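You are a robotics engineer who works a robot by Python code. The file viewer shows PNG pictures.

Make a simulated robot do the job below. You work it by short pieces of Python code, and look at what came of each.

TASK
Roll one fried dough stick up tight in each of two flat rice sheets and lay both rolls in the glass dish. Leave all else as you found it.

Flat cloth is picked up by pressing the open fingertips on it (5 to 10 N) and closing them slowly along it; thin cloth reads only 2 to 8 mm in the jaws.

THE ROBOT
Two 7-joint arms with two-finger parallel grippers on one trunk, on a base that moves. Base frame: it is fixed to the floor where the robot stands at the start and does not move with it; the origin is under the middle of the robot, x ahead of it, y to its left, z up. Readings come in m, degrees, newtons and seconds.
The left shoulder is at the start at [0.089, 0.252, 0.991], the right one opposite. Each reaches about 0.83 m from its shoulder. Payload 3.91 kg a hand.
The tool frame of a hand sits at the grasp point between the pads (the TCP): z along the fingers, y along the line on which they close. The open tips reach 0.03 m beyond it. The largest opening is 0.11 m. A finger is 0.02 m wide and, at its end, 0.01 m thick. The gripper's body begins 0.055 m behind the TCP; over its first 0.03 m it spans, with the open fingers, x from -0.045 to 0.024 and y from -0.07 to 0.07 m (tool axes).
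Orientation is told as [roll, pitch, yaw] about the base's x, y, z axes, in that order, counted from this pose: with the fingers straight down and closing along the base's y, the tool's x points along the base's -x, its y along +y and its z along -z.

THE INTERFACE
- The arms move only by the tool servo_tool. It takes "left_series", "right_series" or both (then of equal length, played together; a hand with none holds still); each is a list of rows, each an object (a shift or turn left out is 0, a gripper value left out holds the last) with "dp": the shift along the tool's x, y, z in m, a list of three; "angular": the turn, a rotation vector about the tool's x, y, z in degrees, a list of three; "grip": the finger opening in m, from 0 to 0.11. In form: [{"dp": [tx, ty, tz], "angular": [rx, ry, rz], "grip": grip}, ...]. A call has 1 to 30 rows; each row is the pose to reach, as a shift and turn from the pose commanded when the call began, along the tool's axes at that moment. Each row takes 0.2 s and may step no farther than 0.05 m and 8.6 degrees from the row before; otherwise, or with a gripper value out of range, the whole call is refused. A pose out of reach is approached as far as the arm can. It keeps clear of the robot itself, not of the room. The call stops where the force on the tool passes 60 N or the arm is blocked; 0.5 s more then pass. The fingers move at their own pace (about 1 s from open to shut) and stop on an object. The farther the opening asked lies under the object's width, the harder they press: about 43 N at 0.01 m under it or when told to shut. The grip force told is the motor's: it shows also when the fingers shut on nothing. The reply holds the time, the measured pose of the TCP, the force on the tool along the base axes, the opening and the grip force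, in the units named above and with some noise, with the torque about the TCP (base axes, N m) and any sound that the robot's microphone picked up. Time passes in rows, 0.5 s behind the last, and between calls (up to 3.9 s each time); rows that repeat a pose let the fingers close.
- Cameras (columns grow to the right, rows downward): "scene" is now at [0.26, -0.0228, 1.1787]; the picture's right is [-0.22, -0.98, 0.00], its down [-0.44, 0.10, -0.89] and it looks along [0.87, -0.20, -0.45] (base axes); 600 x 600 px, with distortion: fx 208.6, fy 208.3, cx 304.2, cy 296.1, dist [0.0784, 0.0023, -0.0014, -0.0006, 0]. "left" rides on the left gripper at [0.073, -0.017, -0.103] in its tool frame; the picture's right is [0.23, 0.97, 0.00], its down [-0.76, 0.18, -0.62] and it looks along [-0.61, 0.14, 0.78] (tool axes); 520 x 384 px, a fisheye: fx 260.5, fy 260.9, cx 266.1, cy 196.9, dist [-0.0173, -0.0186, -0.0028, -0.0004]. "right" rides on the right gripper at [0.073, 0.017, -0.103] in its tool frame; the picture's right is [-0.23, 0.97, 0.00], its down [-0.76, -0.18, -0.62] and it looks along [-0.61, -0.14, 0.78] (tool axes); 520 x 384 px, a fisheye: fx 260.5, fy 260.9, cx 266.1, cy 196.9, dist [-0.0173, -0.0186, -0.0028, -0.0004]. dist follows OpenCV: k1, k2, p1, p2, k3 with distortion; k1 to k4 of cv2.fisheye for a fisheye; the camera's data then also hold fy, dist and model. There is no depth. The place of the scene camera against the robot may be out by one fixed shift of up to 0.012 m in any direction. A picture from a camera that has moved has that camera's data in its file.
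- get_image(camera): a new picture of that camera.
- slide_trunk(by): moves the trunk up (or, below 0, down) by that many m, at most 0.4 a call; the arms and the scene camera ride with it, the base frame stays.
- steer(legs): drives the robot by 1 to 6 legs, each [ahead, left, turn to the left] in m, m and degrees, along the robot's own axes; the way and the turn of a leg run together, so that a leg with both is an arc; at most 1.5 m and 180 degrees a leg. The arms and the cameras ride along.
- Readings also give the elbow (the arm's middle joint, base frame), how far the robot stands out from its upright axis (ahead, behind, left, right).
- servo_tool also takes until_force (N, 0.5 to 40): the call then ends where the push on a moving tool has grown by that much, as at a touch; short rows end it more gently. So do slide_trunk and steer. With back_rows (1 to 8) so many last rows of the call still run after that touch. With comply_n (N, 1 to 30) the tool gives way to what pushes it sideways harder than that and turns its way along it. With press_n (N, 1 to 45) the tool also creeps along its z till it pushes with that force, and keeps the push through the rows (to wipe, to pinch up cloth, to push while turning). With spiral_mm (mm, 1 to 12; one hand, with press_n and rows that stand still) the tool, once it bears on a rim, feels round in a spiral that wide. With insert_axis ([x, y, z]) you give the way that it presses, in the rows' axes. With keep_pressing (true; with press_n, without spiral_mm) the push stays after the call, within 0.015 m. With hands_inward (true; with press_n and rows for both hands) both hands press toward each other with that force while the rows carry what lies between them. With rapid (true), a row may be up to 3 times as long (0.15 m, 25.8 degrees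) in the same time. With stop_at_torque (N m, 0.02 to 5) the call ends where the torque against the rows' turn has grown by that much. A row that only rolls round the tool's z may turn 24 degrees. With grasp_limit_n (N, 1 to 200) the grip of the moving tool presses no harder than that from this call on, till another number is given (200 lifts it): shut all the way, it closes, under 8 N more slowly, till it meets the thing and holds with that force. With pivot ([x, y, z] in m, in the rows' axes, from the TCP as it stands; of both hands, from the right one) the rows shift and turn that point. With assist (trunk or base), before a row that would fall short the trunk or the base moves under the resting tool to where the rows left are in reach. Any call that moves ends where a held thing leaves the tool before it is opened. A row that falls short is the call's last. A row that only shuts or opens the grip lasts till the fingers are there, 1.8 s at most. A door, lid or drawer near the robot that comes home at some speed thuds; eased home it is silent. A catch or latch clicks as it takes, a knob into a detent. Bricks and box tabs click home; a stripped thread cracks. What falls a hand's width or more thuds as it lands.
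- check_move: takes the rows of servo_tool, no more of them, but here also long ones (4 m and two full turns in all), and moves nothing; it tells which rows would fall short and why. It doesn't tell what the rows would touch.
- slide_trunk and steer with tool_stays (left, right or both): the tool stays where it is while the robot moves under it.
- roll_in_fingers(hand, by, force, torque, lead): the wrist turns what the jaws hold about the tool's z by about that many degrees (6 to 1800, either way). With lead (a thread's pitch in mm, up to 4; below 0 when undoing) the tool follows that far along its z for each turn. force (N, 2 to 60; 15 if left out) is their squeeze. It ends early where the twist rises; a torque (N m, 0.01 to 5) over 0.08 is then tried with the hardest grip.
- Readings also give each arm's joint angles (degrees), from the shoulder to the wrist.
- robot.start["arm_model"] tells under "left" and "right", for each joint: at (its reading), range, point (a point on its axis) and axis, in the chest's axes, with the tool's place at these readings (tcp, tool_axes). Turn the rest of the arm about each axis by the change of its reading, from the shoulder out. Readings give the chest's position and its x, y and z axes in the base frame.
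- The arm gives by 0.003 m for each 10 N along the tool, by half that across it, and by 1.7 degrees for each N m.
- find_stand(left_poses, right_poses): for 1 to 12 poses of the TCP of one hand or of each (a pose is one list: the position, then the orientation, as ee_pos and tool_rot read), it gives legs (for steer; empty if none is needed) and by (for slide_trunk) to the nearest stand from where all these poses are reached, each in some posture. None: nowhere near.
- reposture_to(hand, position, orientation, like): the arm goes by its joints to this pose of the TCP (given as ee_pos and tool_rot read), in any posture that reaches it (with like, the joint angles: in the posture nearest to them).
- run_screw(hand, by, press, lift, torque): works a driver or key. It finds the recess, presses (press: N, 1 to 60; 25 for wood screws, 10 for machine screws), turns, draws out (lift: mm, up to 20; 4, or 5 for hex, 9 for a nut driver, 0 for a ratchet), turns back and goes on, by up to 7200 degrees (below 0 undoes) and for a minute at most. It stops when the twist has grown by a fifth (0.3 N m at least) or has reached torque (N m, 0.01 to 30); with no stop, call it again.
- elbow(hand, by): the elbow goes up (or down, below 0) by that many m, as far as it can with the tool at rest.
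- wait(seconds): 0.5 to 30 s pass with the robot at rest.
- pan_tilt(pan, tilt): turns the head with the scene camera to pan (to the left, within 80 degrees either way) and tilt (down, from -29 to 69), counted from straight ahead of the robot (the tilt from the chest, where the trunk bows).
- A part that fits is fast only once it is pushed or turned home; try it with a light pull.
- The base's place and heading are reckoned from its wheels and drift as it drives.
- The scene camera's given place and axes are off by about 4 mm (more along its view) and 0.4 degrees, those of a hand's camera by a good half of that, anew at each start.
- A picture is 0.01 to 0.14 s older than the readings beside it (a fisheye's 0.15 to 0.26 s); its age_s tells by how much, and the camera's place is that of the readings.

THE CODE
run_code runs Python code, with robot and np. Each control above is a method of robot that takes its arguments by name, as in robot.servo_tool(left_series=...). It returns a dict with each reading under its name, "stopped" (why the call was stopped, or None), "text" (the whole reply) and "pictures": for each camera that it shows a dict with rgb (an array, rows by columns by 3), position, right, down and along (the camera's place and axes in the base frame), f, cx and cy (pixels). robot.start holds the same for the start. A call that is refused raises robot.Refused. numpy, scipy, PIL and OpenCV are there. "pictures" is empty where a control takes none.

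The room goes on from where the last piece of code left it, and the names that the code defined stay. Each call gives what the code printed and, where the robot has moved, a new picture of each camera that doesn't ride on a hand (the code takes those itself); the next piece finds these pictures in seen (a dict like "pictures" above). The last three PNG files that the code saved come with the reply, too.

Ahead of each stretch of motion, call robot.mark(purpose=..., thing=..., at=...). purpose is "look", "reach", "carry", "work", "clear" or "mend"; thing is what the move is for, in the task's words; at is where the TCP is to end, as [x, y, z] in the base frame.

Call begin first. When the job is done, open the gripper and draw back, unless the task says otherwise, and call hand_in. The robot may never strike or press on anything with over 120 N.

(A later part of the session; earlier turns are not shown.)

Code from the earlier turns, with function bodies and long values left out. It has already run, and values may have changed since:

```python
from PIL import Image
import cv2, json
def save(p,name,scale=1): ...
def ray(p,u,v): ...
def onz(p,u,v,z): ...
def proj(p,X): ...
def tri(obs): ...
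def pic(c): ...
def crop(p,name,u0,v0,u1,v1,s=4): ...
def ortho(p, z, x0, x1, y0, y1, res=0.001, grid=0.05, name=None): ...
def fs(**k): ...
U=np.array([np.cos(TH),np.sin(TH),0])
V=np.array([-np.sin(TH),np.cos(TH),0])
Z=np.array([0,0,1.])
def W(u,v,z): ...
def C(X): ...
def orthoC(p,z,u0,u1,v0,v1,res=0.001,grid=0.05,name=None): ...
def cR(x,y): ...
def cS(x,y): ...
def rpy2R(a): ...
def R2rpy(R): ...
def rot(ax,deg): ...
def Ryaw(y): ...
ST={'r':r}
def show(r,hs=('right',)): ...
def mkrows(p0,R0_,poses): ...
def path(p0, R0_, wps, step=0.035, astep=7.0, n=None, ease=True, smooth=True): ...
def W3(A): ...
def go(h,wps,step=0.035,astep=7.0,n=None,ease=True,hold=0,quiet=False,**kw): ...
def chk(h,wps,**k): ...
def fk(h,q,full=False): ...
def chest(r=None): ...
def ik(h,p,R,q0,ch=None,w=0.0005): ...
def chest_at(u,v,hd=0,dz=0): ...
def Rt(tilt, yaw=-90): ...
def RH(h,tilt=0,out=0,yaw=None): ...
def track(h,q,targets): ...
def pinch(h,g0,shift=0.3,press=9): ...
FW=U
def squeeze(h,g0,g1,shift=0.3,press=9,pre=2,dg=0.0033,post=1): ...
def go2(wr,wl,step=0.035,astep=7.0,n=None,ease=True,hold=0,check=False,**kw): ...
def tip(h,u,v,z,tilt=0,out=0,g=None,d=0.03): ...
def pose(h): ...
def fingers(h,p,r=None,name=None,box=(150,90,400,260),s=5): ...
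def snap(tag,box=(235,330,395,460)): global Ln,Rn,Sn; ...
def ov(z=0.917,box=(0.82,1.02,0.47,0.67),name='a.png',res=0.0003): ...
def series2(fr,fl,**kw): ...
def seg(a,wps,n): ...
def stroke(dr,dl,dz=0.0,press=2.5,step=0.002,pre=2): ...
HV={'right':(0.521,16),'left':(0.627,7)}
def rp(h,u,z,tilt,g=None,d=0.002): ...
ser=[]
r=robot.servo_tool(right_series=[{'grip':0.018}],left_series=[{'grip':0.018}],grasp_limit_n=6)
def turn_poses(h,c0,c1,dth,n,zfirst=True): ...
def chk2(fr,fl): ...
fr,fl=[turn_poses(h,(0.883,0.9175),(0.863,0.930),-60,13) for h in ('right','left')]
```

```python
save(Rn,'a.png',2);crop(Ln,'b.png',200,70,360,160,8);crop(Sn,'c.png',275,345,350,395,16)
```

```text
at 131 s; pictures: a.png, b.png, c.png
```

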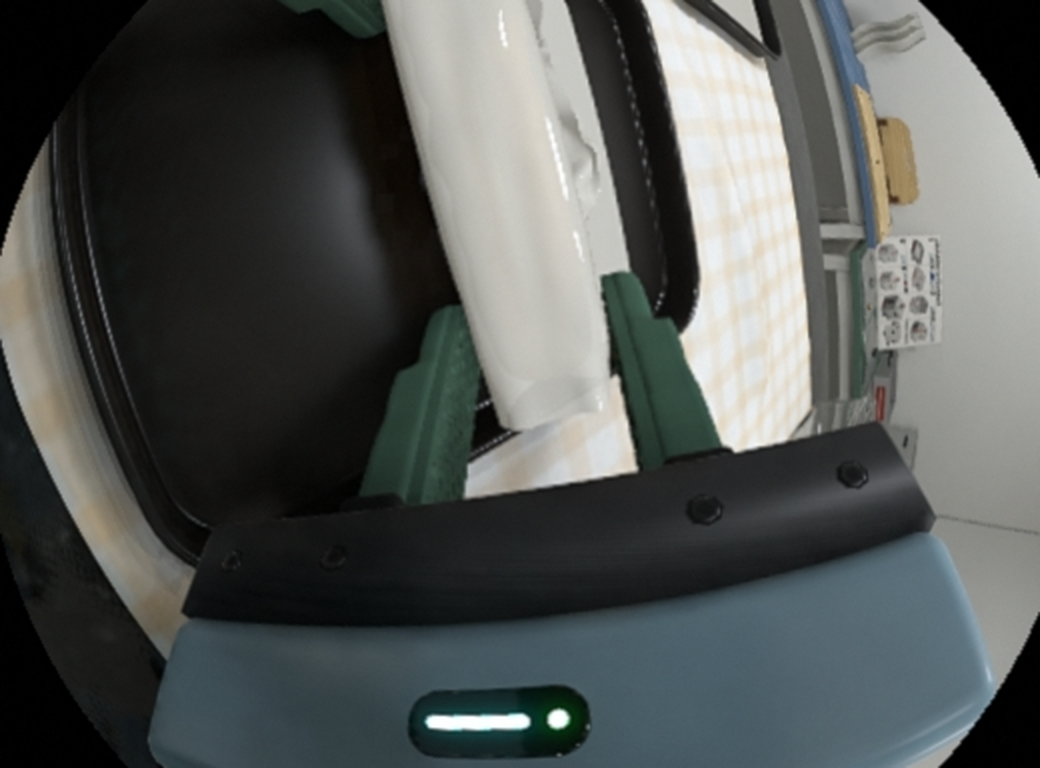

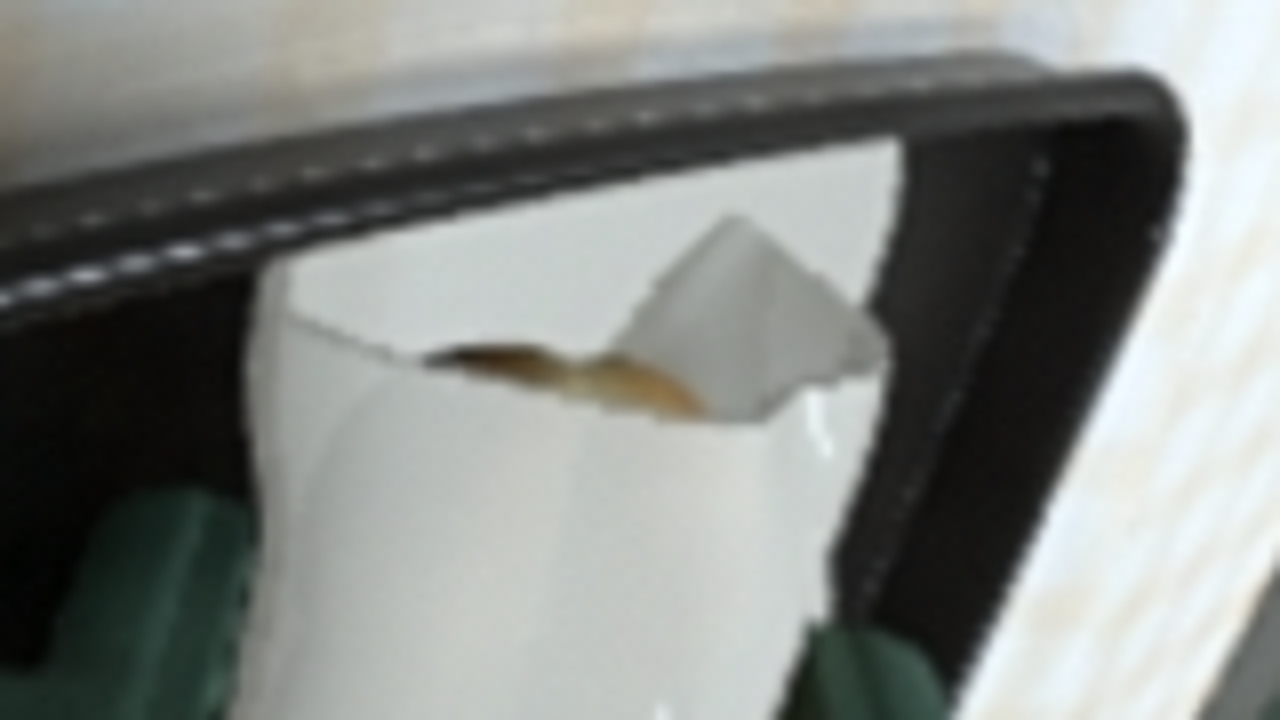

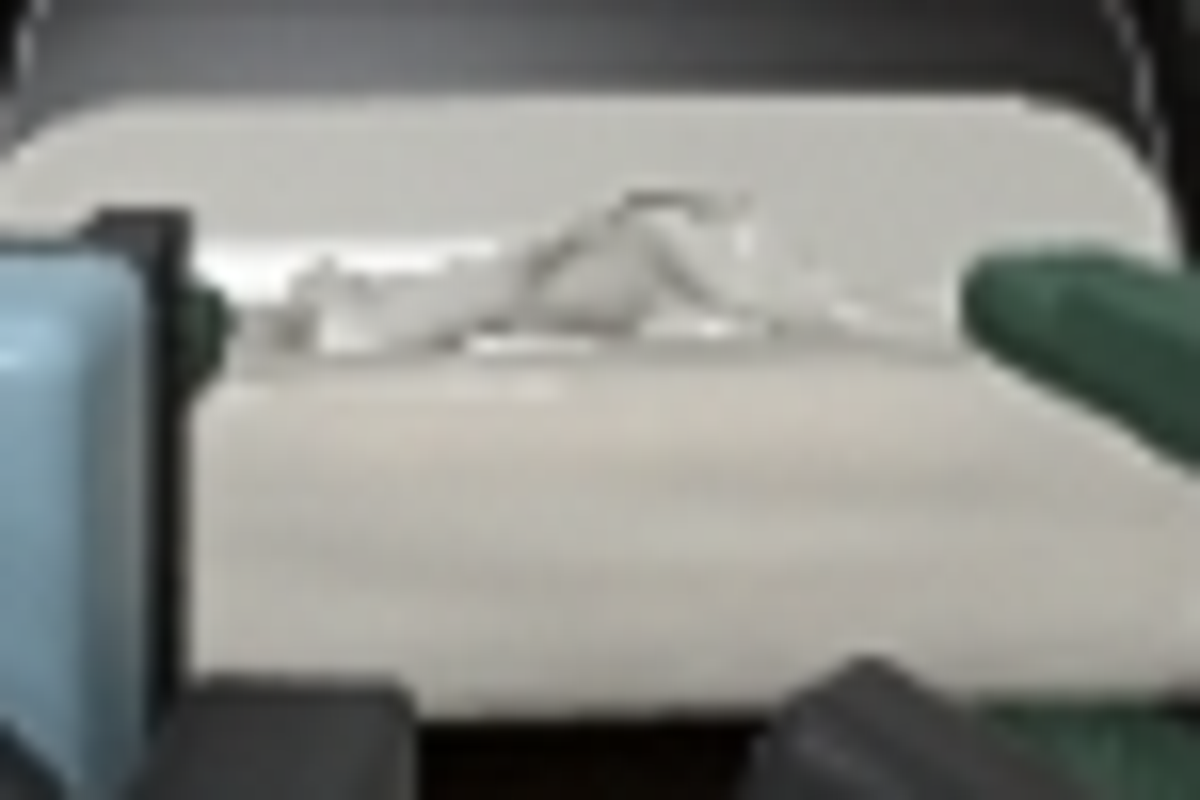

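```python
robot.mark(purpose='work',thing='roll the dough stick up in the rice sheet',at=W(0.893,0.574,0.955).tolist())
fr,fl=[turn_poses(h,(0.863,0.930),(0.872,0.937),100,20) for h in ('right','left')]
if chk2(fr,fl):
    series2(fr,fl);snap(39,(235,310,395,440));ov(0.91,(0.79,0.99,0.47,0.67),name='d.png');save(Rn,'b.png',2);save(Ln,'c.png',2);crop(Sn,'e.png',235,310,395,440,8)
```

```text
every row is in reach
t 136.0 stop=None
 right uvz [0.8917 0.5127 0.9556] rot [-51.2, 10.1, -90.4] F(uvz) [ 0.5 -0.9 -1.6] T [-0.07 -0.08 -0.05] gap 0.0386 gf 7.3 q [115.5, 17.0, -89.5, 60.9, -44.5, 108.7, -31.4]
 left uvz [0.8942 0.6311 0.9566] rot [-50.1, -4.6, -72.3] F(uvz) [0.2 0.4 1. ] T [-0.02  0.06 -0.05] gap 0.0383 gf 6.7 q [116.0, 6.5, -89.5, 51.3, 131.3, -115.0, -31.8]
  | left joints allow a turn about the tool's z of: [140.0, -220.0]
  | right joints allow a turn about the tool's z of: [230.0, -140.0]
at 136 s; pictures: scene, b.png, c.png, e.png
```

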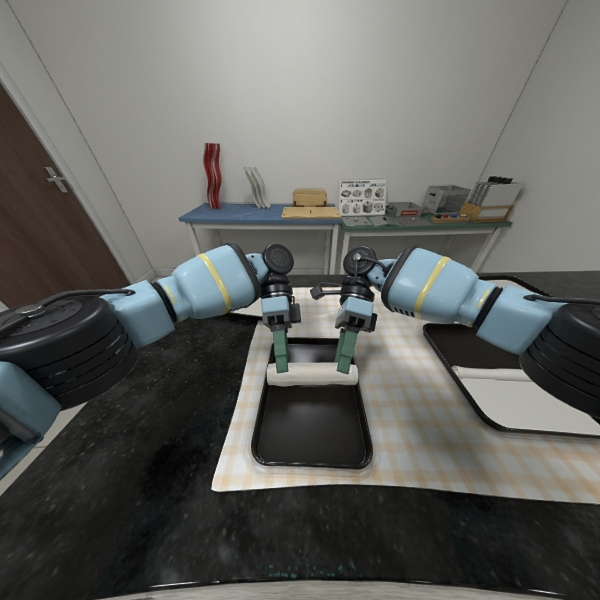

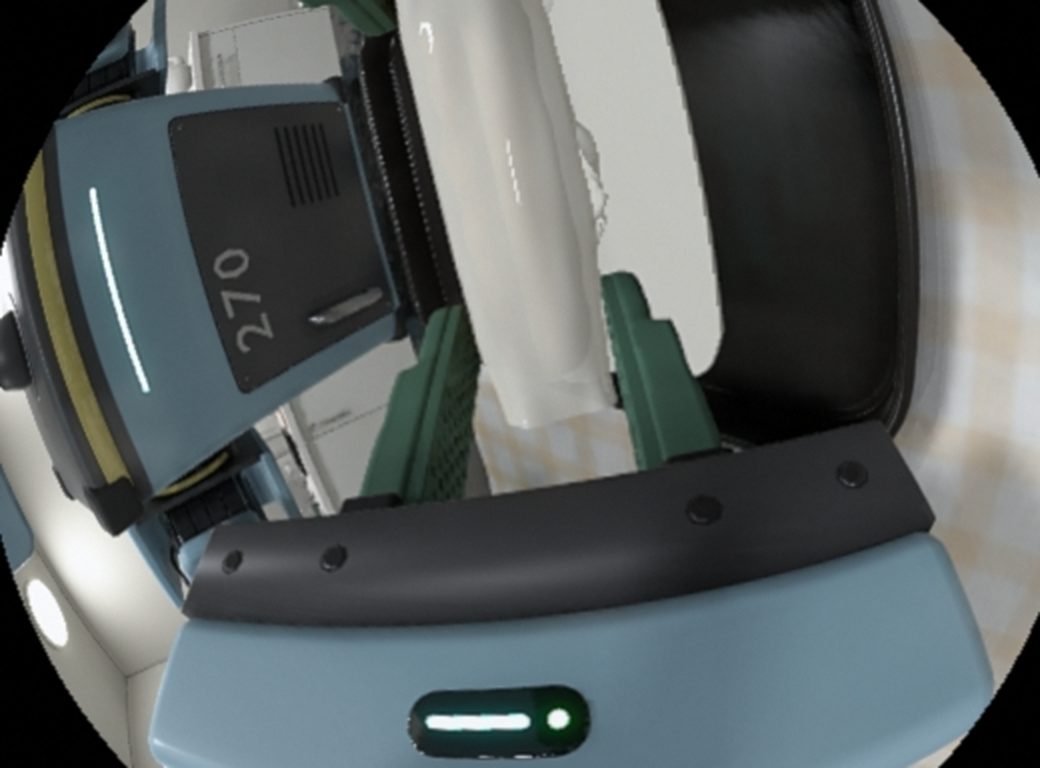

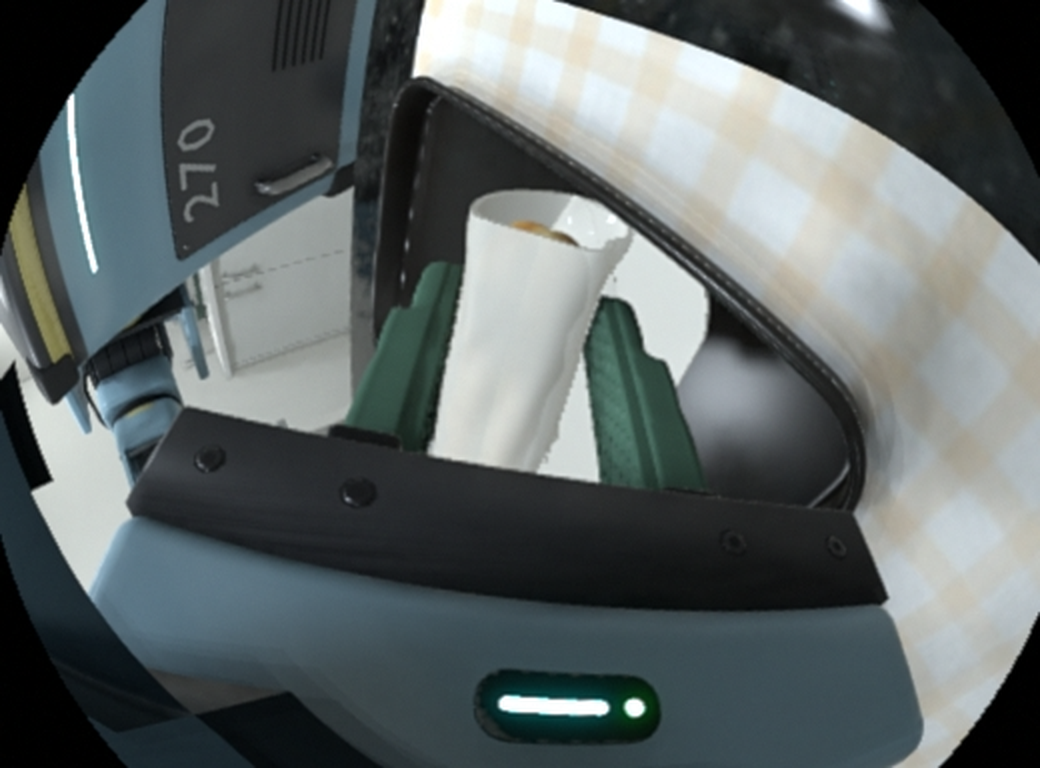

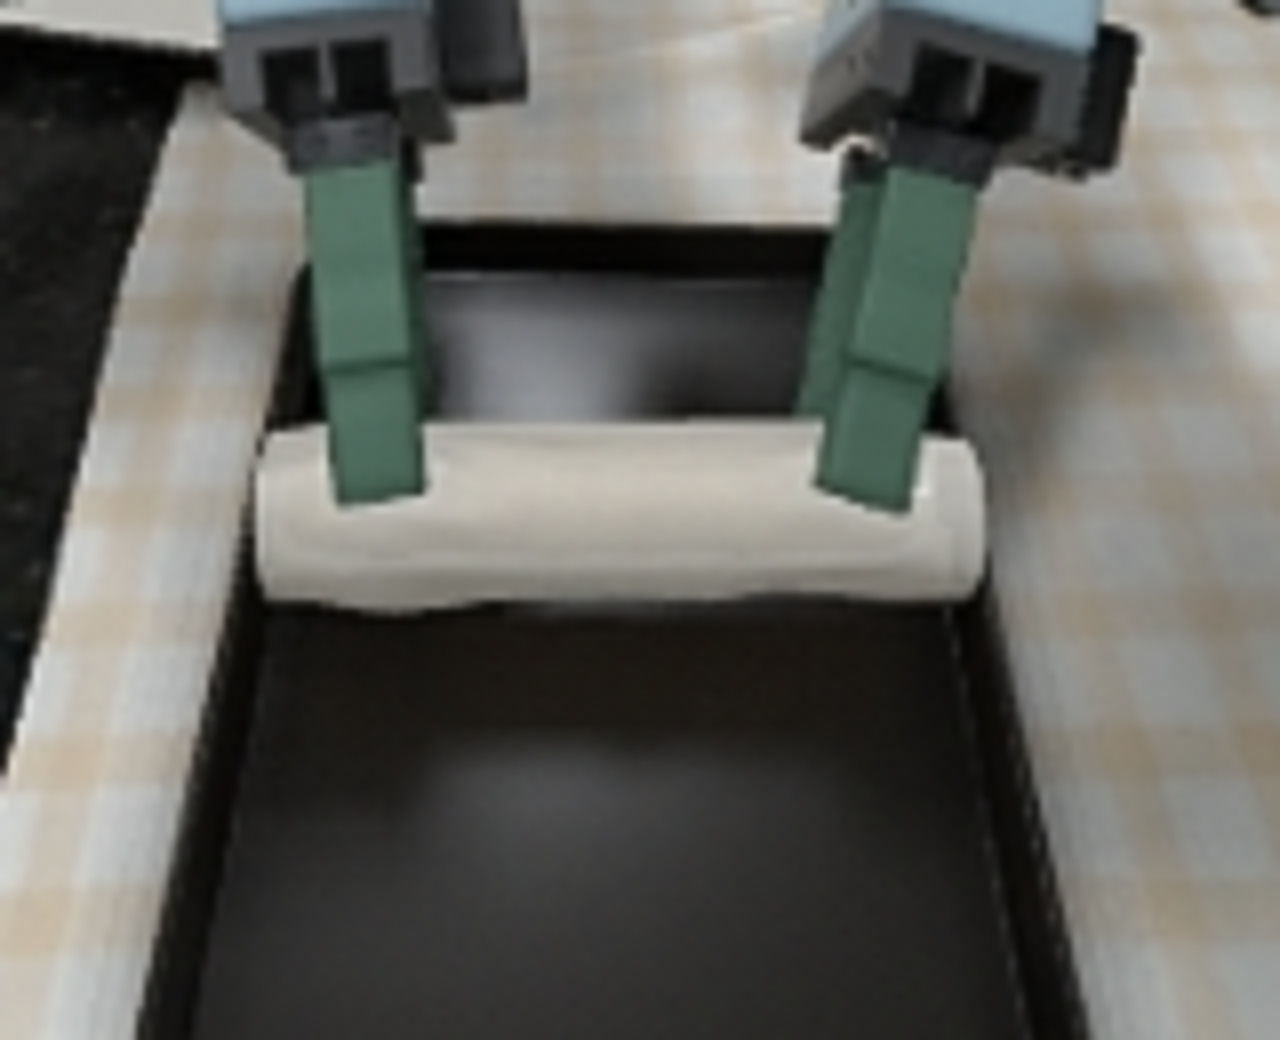

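```python
def swing(h,c,t0,t1,g=0.05,dd=-0.016,enter=False,n=None):
    p0,R0_=pose(h);gnow=ST['r'][h+'_finger_gap']
    f=[(p0,R0_,g)]
    n=n or int(np.ceil(abs(t1-t0)/7.5))+2
    f+=seg(f[-1],[rp(h,c[0],c[1],t0,g,-0.006)],2)
    for k in range(1,n+1):
        t=k/n;t=t-0.25*np.sin(2*np.pi*t)/(2*np.pi)
        d=-0.006+(dd+0.006)*min(1,k/3)
        f.append(rp(h,c[0],c[1],t0+(t1-t0)*t,g,d))
    if enter: f+=seg(f[-1],[rp(h,c[0],c[1],t1,g,0.002)],4)
    return f
robot.mark(purpose='work',thing='new grip on the roll',at=W(0.85,0.63,0.958).tolist())
fl=swing('left',(0.872,0.937),50,-35,g=0.047)
if chk2(None,fl):
    series2(None,fl);snap(40,(235,310,395,440))
```

```text
every row is in reach
t 140.1 stop=None
 right uvz [0.8916 0.513  0.9557] rot [-51.2, 10.1, -90.4] F(uvz) [ 0.6  0.3 -1.4] T [-0.05 -0.06 -0.05] gap 0.0386 gf 7.5 q [115.6, 17.1, -89.5, 61.0, -44.5, 108.7, -31.4]
 left uvz [0.8459 0.6298 0.9757] rot [34.8, -5.8, -81.7] F(uvz) [ 0.9 -0.2  0.2] T [-0.02 -0.01  0.  ] gap 0.0471 gf 0.1 q [138.9, 23.6, -103.7, 128.2, 64.6, -77.3, 18.6]
  | left joints allow a turn about the tool's z of: [200.0, -180.0]
at 140 s; pictures: scene, a.png, b.png, c.png
```

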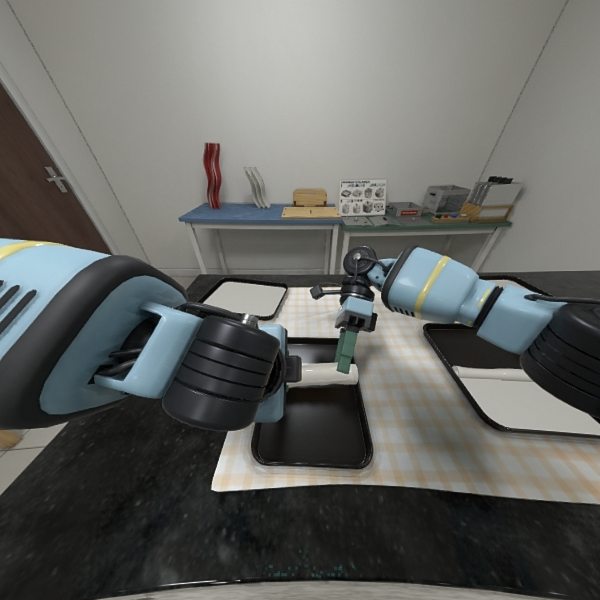

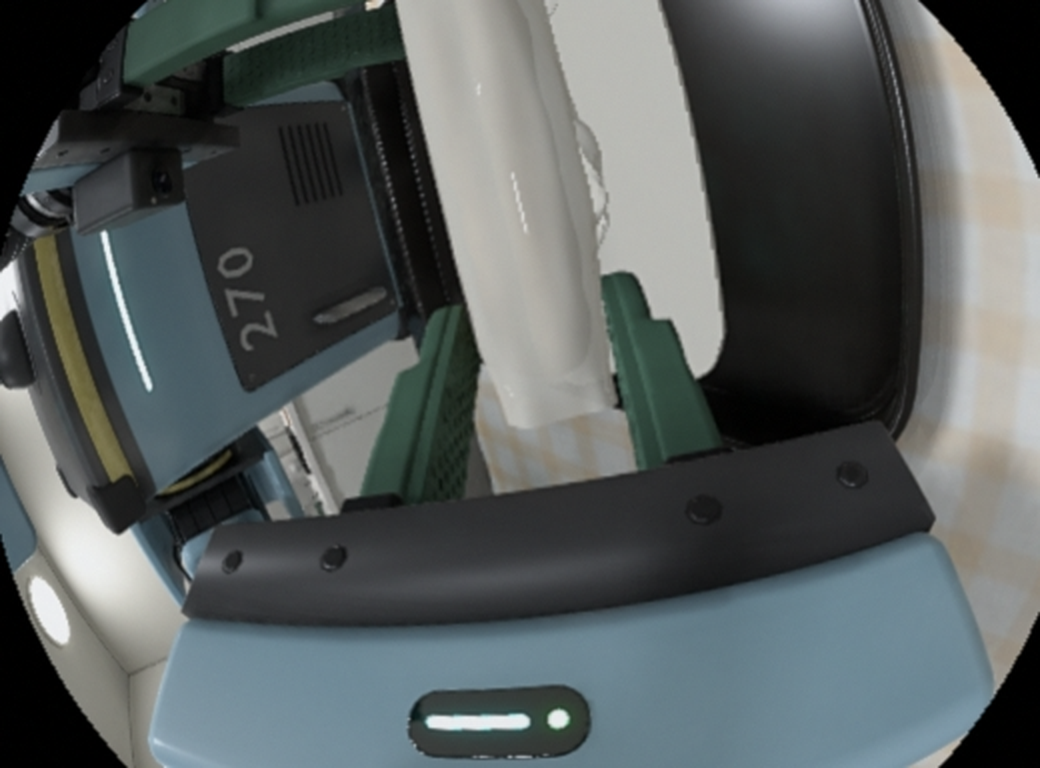

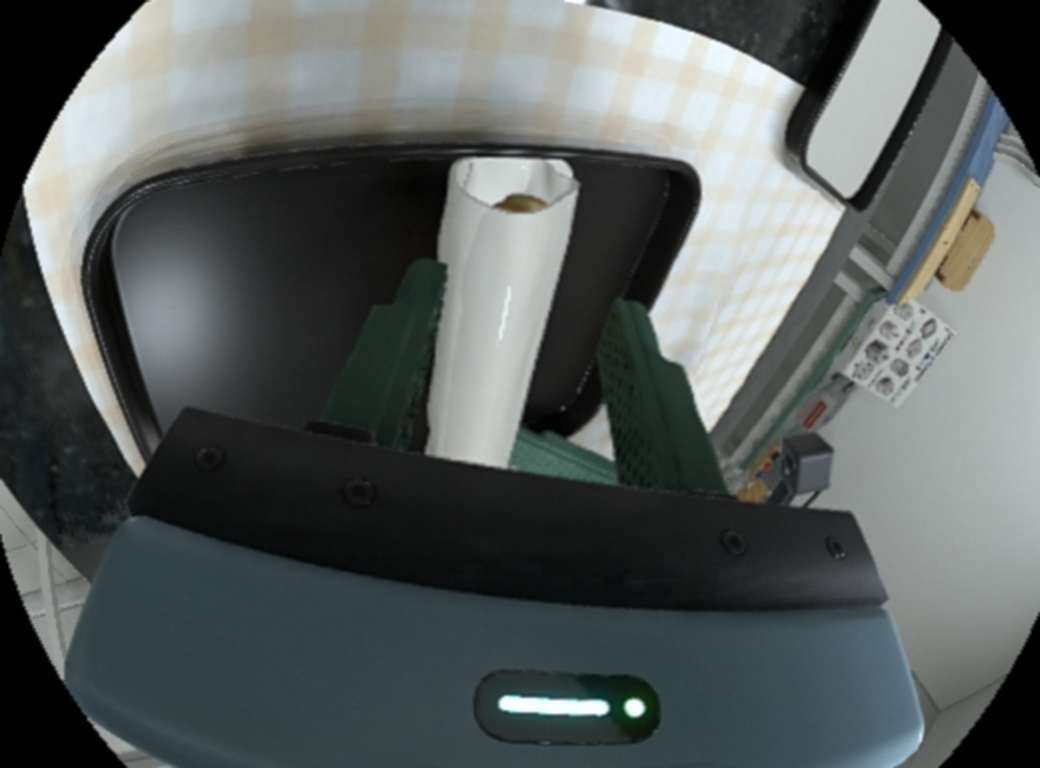

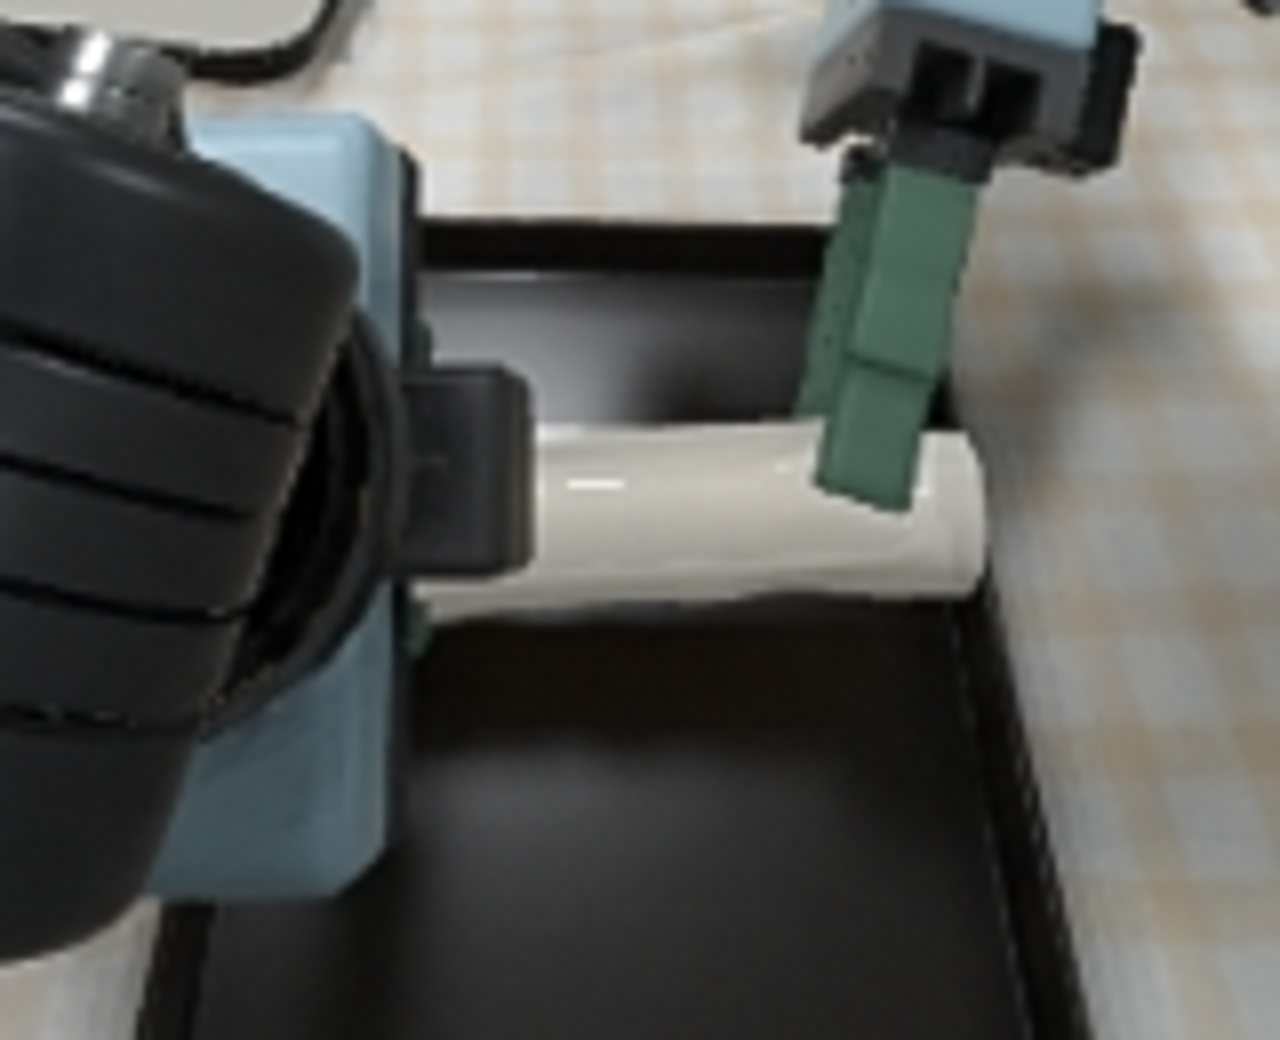

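```python
def over(p,name,circs,box=None,s=4,off=(0,0)):
    box=box or (130,50,390,260)
    im=np.array(Image.fromarray(p['rgb']).crop(box).resize(((box[2]-box[0])*s,(box[3]-box[1])*s),Image.BICUBIC))
    t=np.linspace(0,2*np.pi,60)
    for (u,v,z,r_,col) in circs:
        P=W3(np.stack([u+r_*np.sin(t),v+0*t,z+r_*np.cos(t)],1));P=np.vstack([P,W(u,v,z)])
        uv=(proj(p,P)+0.5+np.array(off)-np.array(box[:2]))*s
        cv2.polylines(im,[uv[:-1].astype(np.int32)],True,col,1);cv2.drawMarker(im,tuple(int(x) for x in uv[-1]),col,cv2.MARKER_CROSS,8,1)
    Image.fromarray(im).save(name)
over(Ln,'a.png',[(0.872,0.627,0.937,0.017,(255,0,0)),(0.872,0.657,0.937,0.017,(0,0,255)),(0.872,0.56,0.937,0.017,(0,160,0))],off=(-4,0))
print('stick end',[C(onz(Ln,262+4,101,z)) for z in (0.925,0.93,0.935,0.94)])
```

```text
stick end [array([0.8748, 0.6474, 0.925 ]), array([0.8708, 0.6503, 0.93  ]), array([0.8667, 0.6531, 0.935 ]), array([0.8627, 0.656 , 0.94  ])]
at 140 s; pictures: a.png
```

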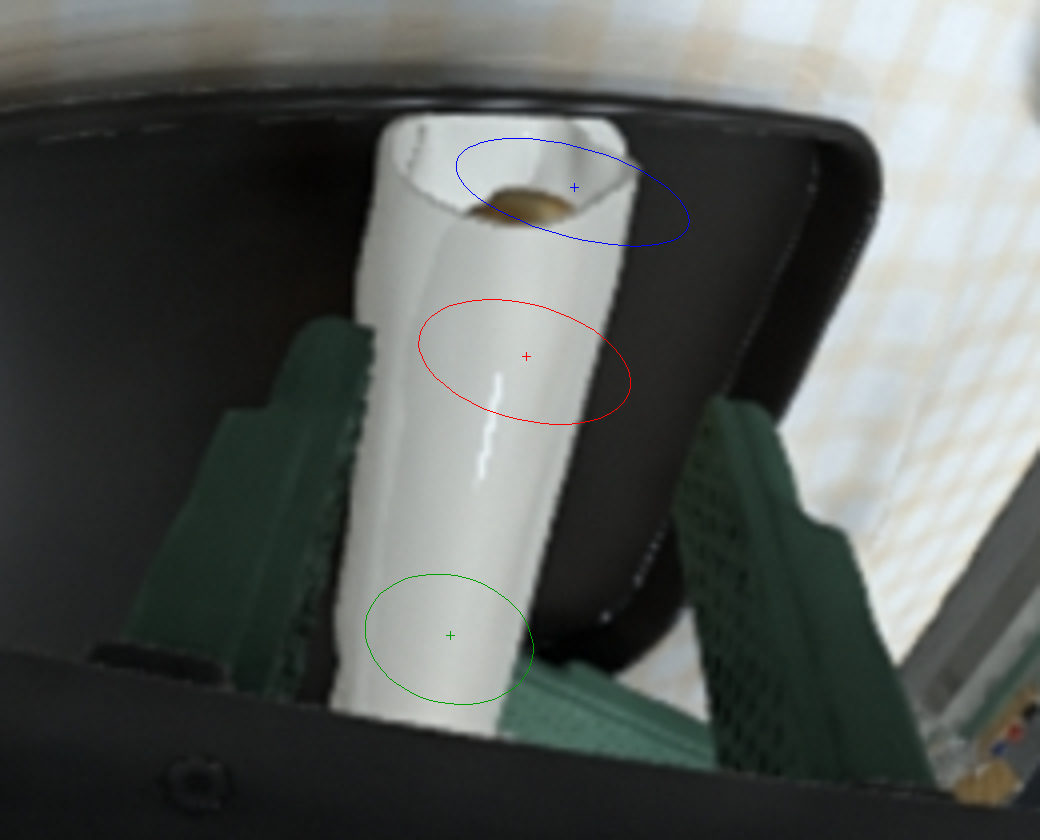

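```python
def close(hs,g=0.018,lim=6):
    r=robot.servo_tool(**{h+'_series':[{'grip':g}] for h in hs},grasp_limit_n=lim);ST['r']=r;show(r,hs)
series2(None,seg(pose('left'),[rp('left',0.869,0.9335,-35,0.049,0.003)],4))
close(('left',))
p0,R0_=pose('left')
fr=swing('right',(0.872,0.937),50,-35,g=0.047)
fl=[(p0+(U*0.003+Z*0.004)*min(1,(k+1)/3),R0_) for k in range(len(fr))]
snap(41,(235,310,395,440))
if chk2(fr,fl):
    series2(fr,fl);snap(42,(235,310,395,440))
    over(Rn,'d.png',[(0.872,0.521,0.937,0.017,(255,0,0)),(0.872,0.49,0.937,0.017,(0,0,255)),(0.872,0.58,0.937,0.017,(0,160,0))],box=(130,20,390,260))
```

```text
t 141.3 stop=None
 right uvz [0.8916 0.513  0.9557] rot [-51.1, 10.1, -90.3] F(uvz) [ 0.4 -0.4 -0.6] T [-0.04 -0.05 -0.02] gap 0.0386 gf 7.6 q [115.6, 17.1, -89.5, 61.0, -44.5, 108.7, -31.4]
 left uvz [0.8539 0.6291 0.9545] rot [35.4, -5.5, -81.7] F(uvz) [-0.1 -0.4  0.7] T [-0.02 -0.02  0.  ] gap 0.0494 gf 0.0 q [136.4, 23.0, -105.9, 127.2, 60.6, -76.6, 19.2]
  | left joints allow a turn about the tool's z of: [210.0, -180.0]
t 142.8 stop=None
 left uvz [0.8544 0.6292 0.9543] rot [35.3, -5.5, -81.6] F(uvz) [ 0.5 -0.5 -0.5] T [-0.05 -0.03 -0.01] gap 0.0328 gf 5.0 q [136.4, 23.0, -105.9, 127.2, 60.5, -76.6, 19.2]
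  | left joints allow a turn about the tool's z of: [210.0, -180.0]
every row is in reach
t 146.7 stop=None
 right uvz [0.8461 0.5119 0.9748] rot [36.3, 13.1, -68.6] F(uvz) [0.1 0.3 0.3] T [-0.01  0.02  0.  ] gap 0.0475 gf 0.1 q [129.0, 39.4, -97.4, 134.7, -122.4, 71.5, 7.3]
 left uvz [0.8573 0.6307 0.9587] rot [35.4, -5.4, -81.6] F(uvz) [-0.7 -0.4 -1.5] T [ 0.03 -0.03  0.  ] gap 0.0267 gf 5.3 q [137.0, 23.0, -106.4, 126.6, 61.1, -75.7, 18.7]
  | left joints allow a turn about the tool's z of: [210.0, -180.0]
  | right joints allow a turn about the tool's z of: [200.0, -210.0]
at 147 s; pictures: scene, b.png, c.png, d.png
```

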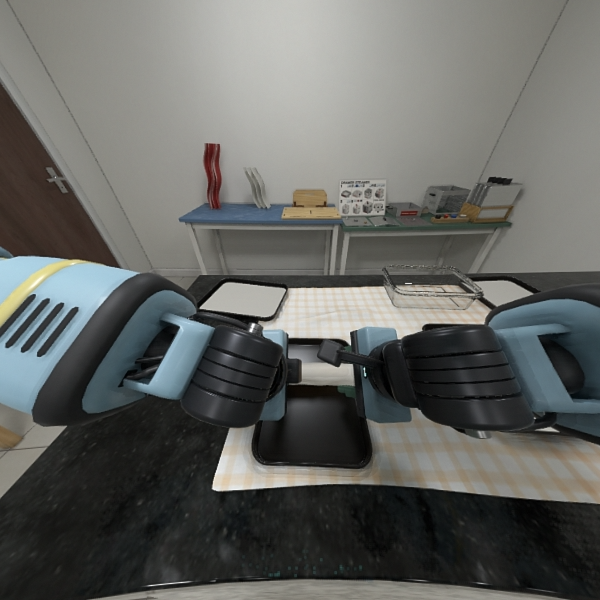

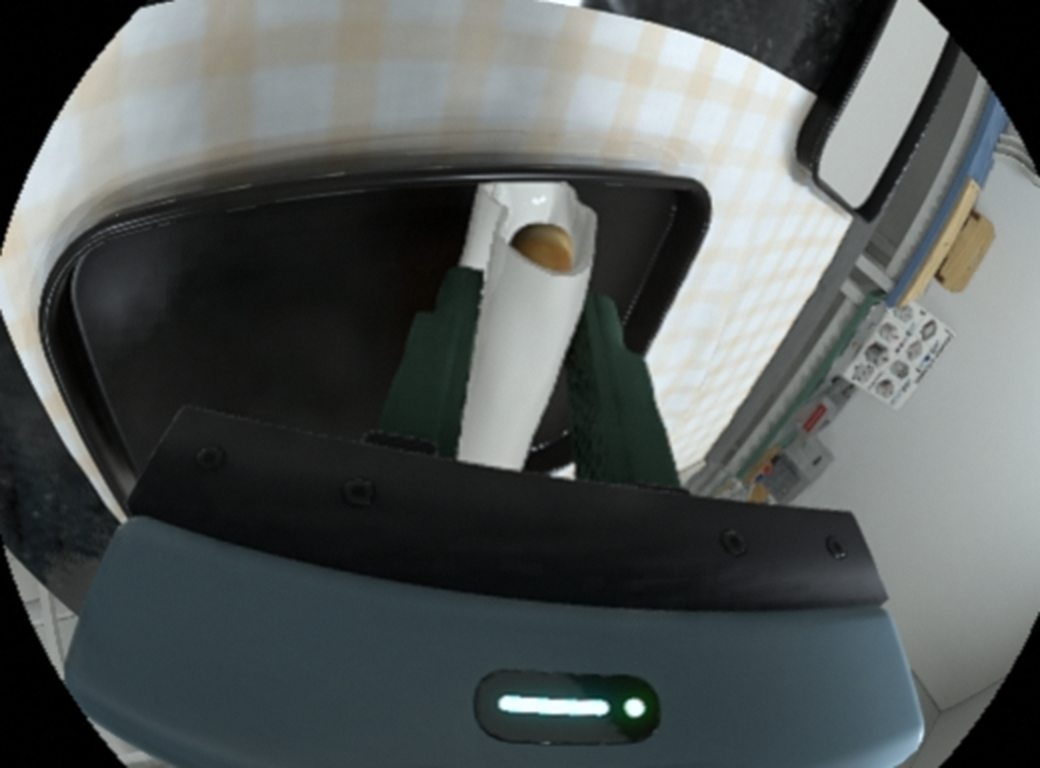

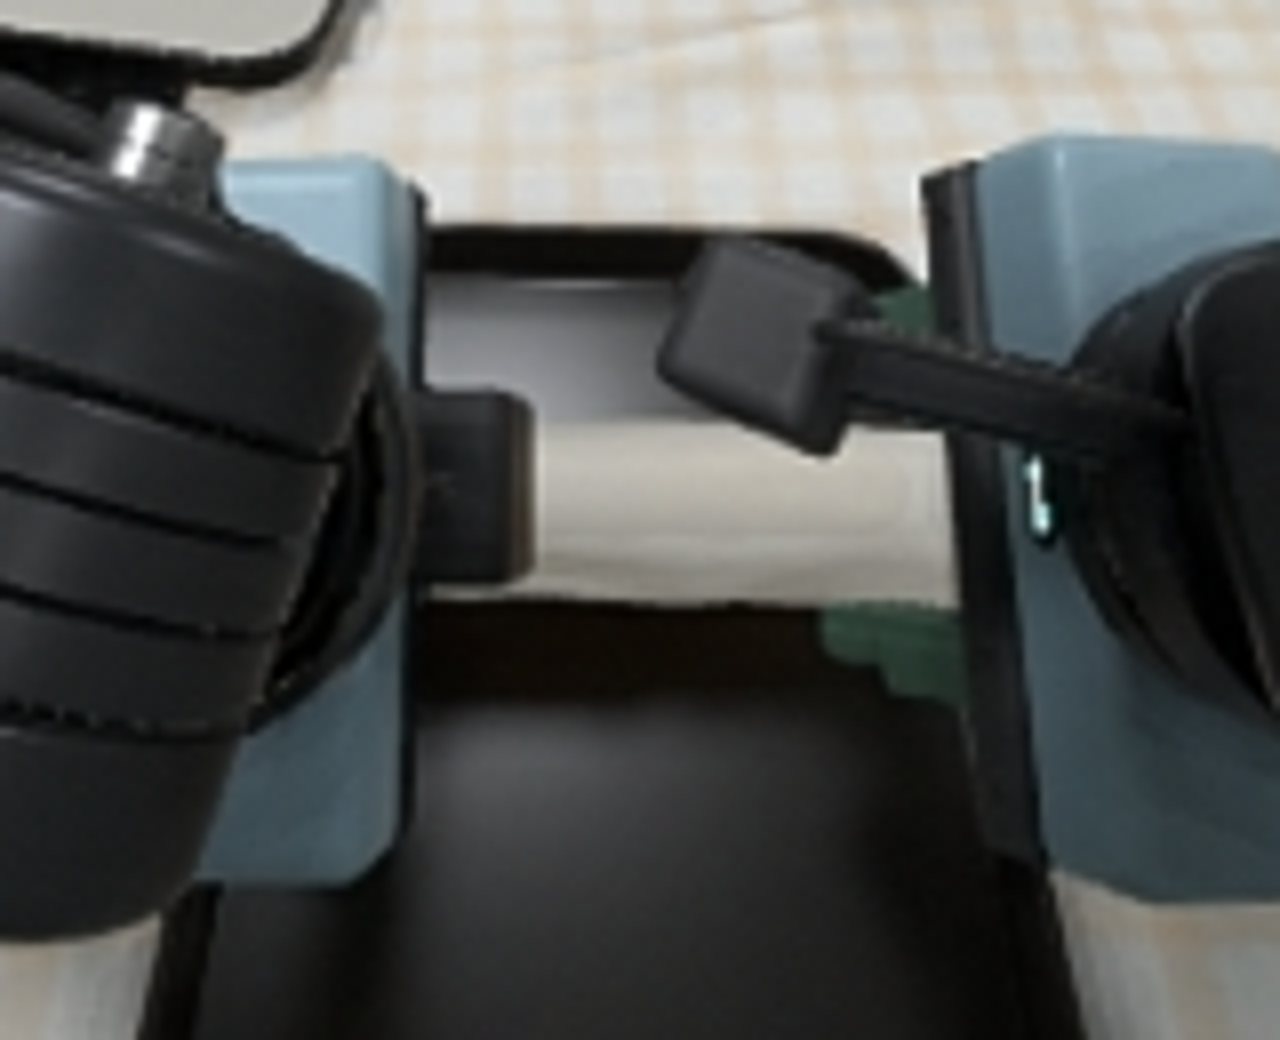

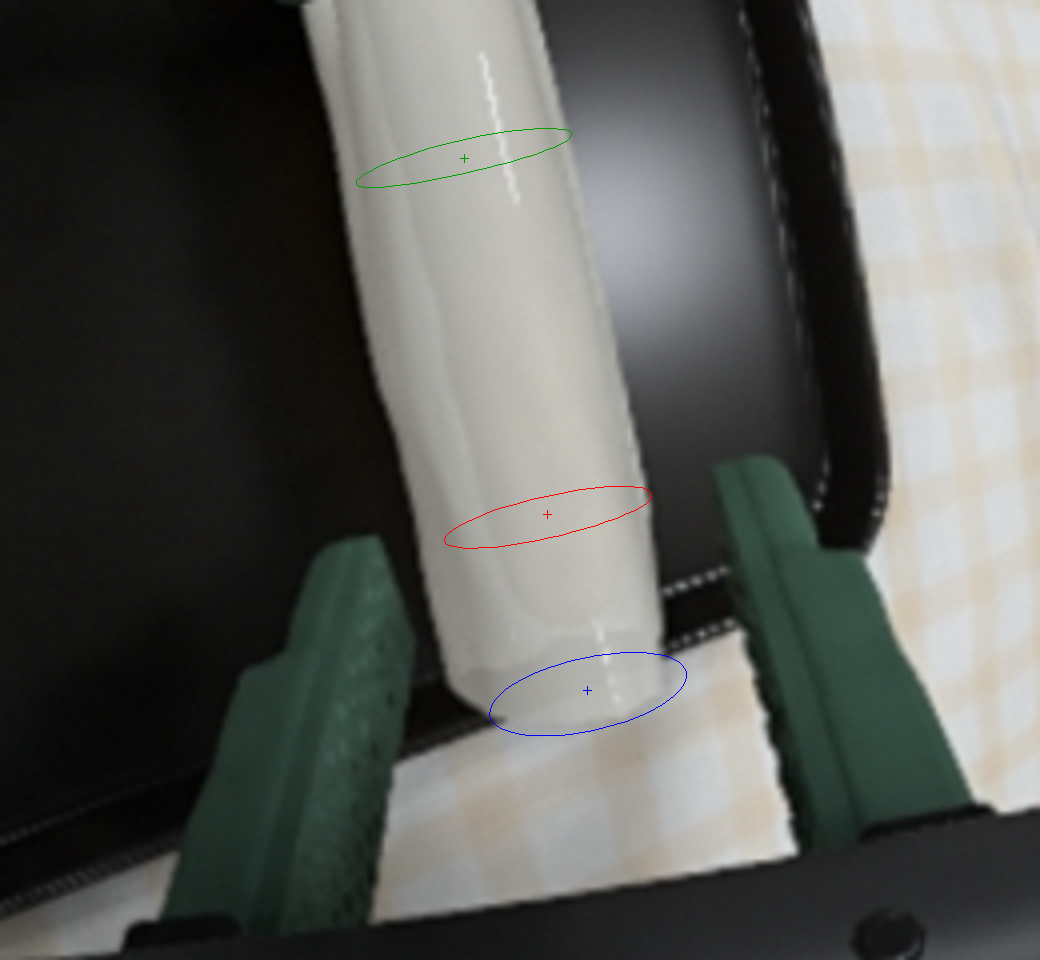

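```python
series2(seg(pose('right'),[rp('right',0.873,0.936,-35,0.047,0.005)],4),None)
close(('right',))
robot.mark(purpose='work',thing='roll the dough stick up in the rice sheet',at=W(0.895,0.574,0.955).tolist())
fr,fl=[turn_poses(h,(0.8725,0.937),(0.876,0.936),85,16) for h in ('right','left')]
if chk2(fr,fl):
    series2(fr,fl);snap(43,(235,310,395,440))
```

```text
t 147.8 stop=None
 right uvz [0.8601 0.5138 0.9543] rot [35.7, 13.0, -68.6] F(uvz) [-0.6 -0.4 -0.4] T [-0.   -0.02 -0.02] gap 0.0475 gf 0.1 q [126.4, 38.8, -98.7, 131.9, -124.7, 69.7, 5.9]
 left uvz [0.8574 0.6306 0.9585] rot [35.4, -5.4, -81.6] F(uvz) [ 0.2 -0.4 -0.3] T [ 0.02  0.01 -0.01] gap 0.0267 gf 5.3 q [136.9, 23.0, -106.5, 126.6, 61.1, -75.7, 18.7]
  | right joints allow a turn about the tool's z of: [210.0, -220.0]
t 149.6 stop=None
 right uvz [0.8603 0.5138 0.9541] rot [35.7, 13.0, -68.6] F(uvz) [-0.2 -0.7  0.2] T [ 0.    0.02 -0.01] gap 0.0261 gf 3.9 q [126.4, 38.8, -98.7, 131.8, -124.7, 69.7, 5.8]
  | right joints allow a turn about the tool's z of: [210.0, -220.0]
every row is in reach
t 153.2 stop=None
 right uvz [0.8931 0.5131 0.9508] rot [-51.2, 10.1, -90.1] F(uvz) [ 0.5 -0.6 -2. ] T [-0.05 -0.03 -0.02] gap 0.0266 gf 4.7 q [115.7, 16.6, -91.5, 60.3, -43.7, 108.1, -32.9]
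 left uvz [0.8954 0.6294 0.9526] rot [-49.9, -4.7, -72.9] F(uvz) [-0.3  0.6  0.4] T [-0.03  0.04 -0.01] gap 0.0267 gf 6.6 q [117.4, 5.6, -94.0, 49.8, 134.0, -114.1, -34.7]
  | left joints allow a turn about the tool's z of: [140.0, -220.0]
  | right joints allow a turn about the tool's z of: [230.0, -140.0]
at 153 s; pictures: scene, a.png, b.png, c.png
```

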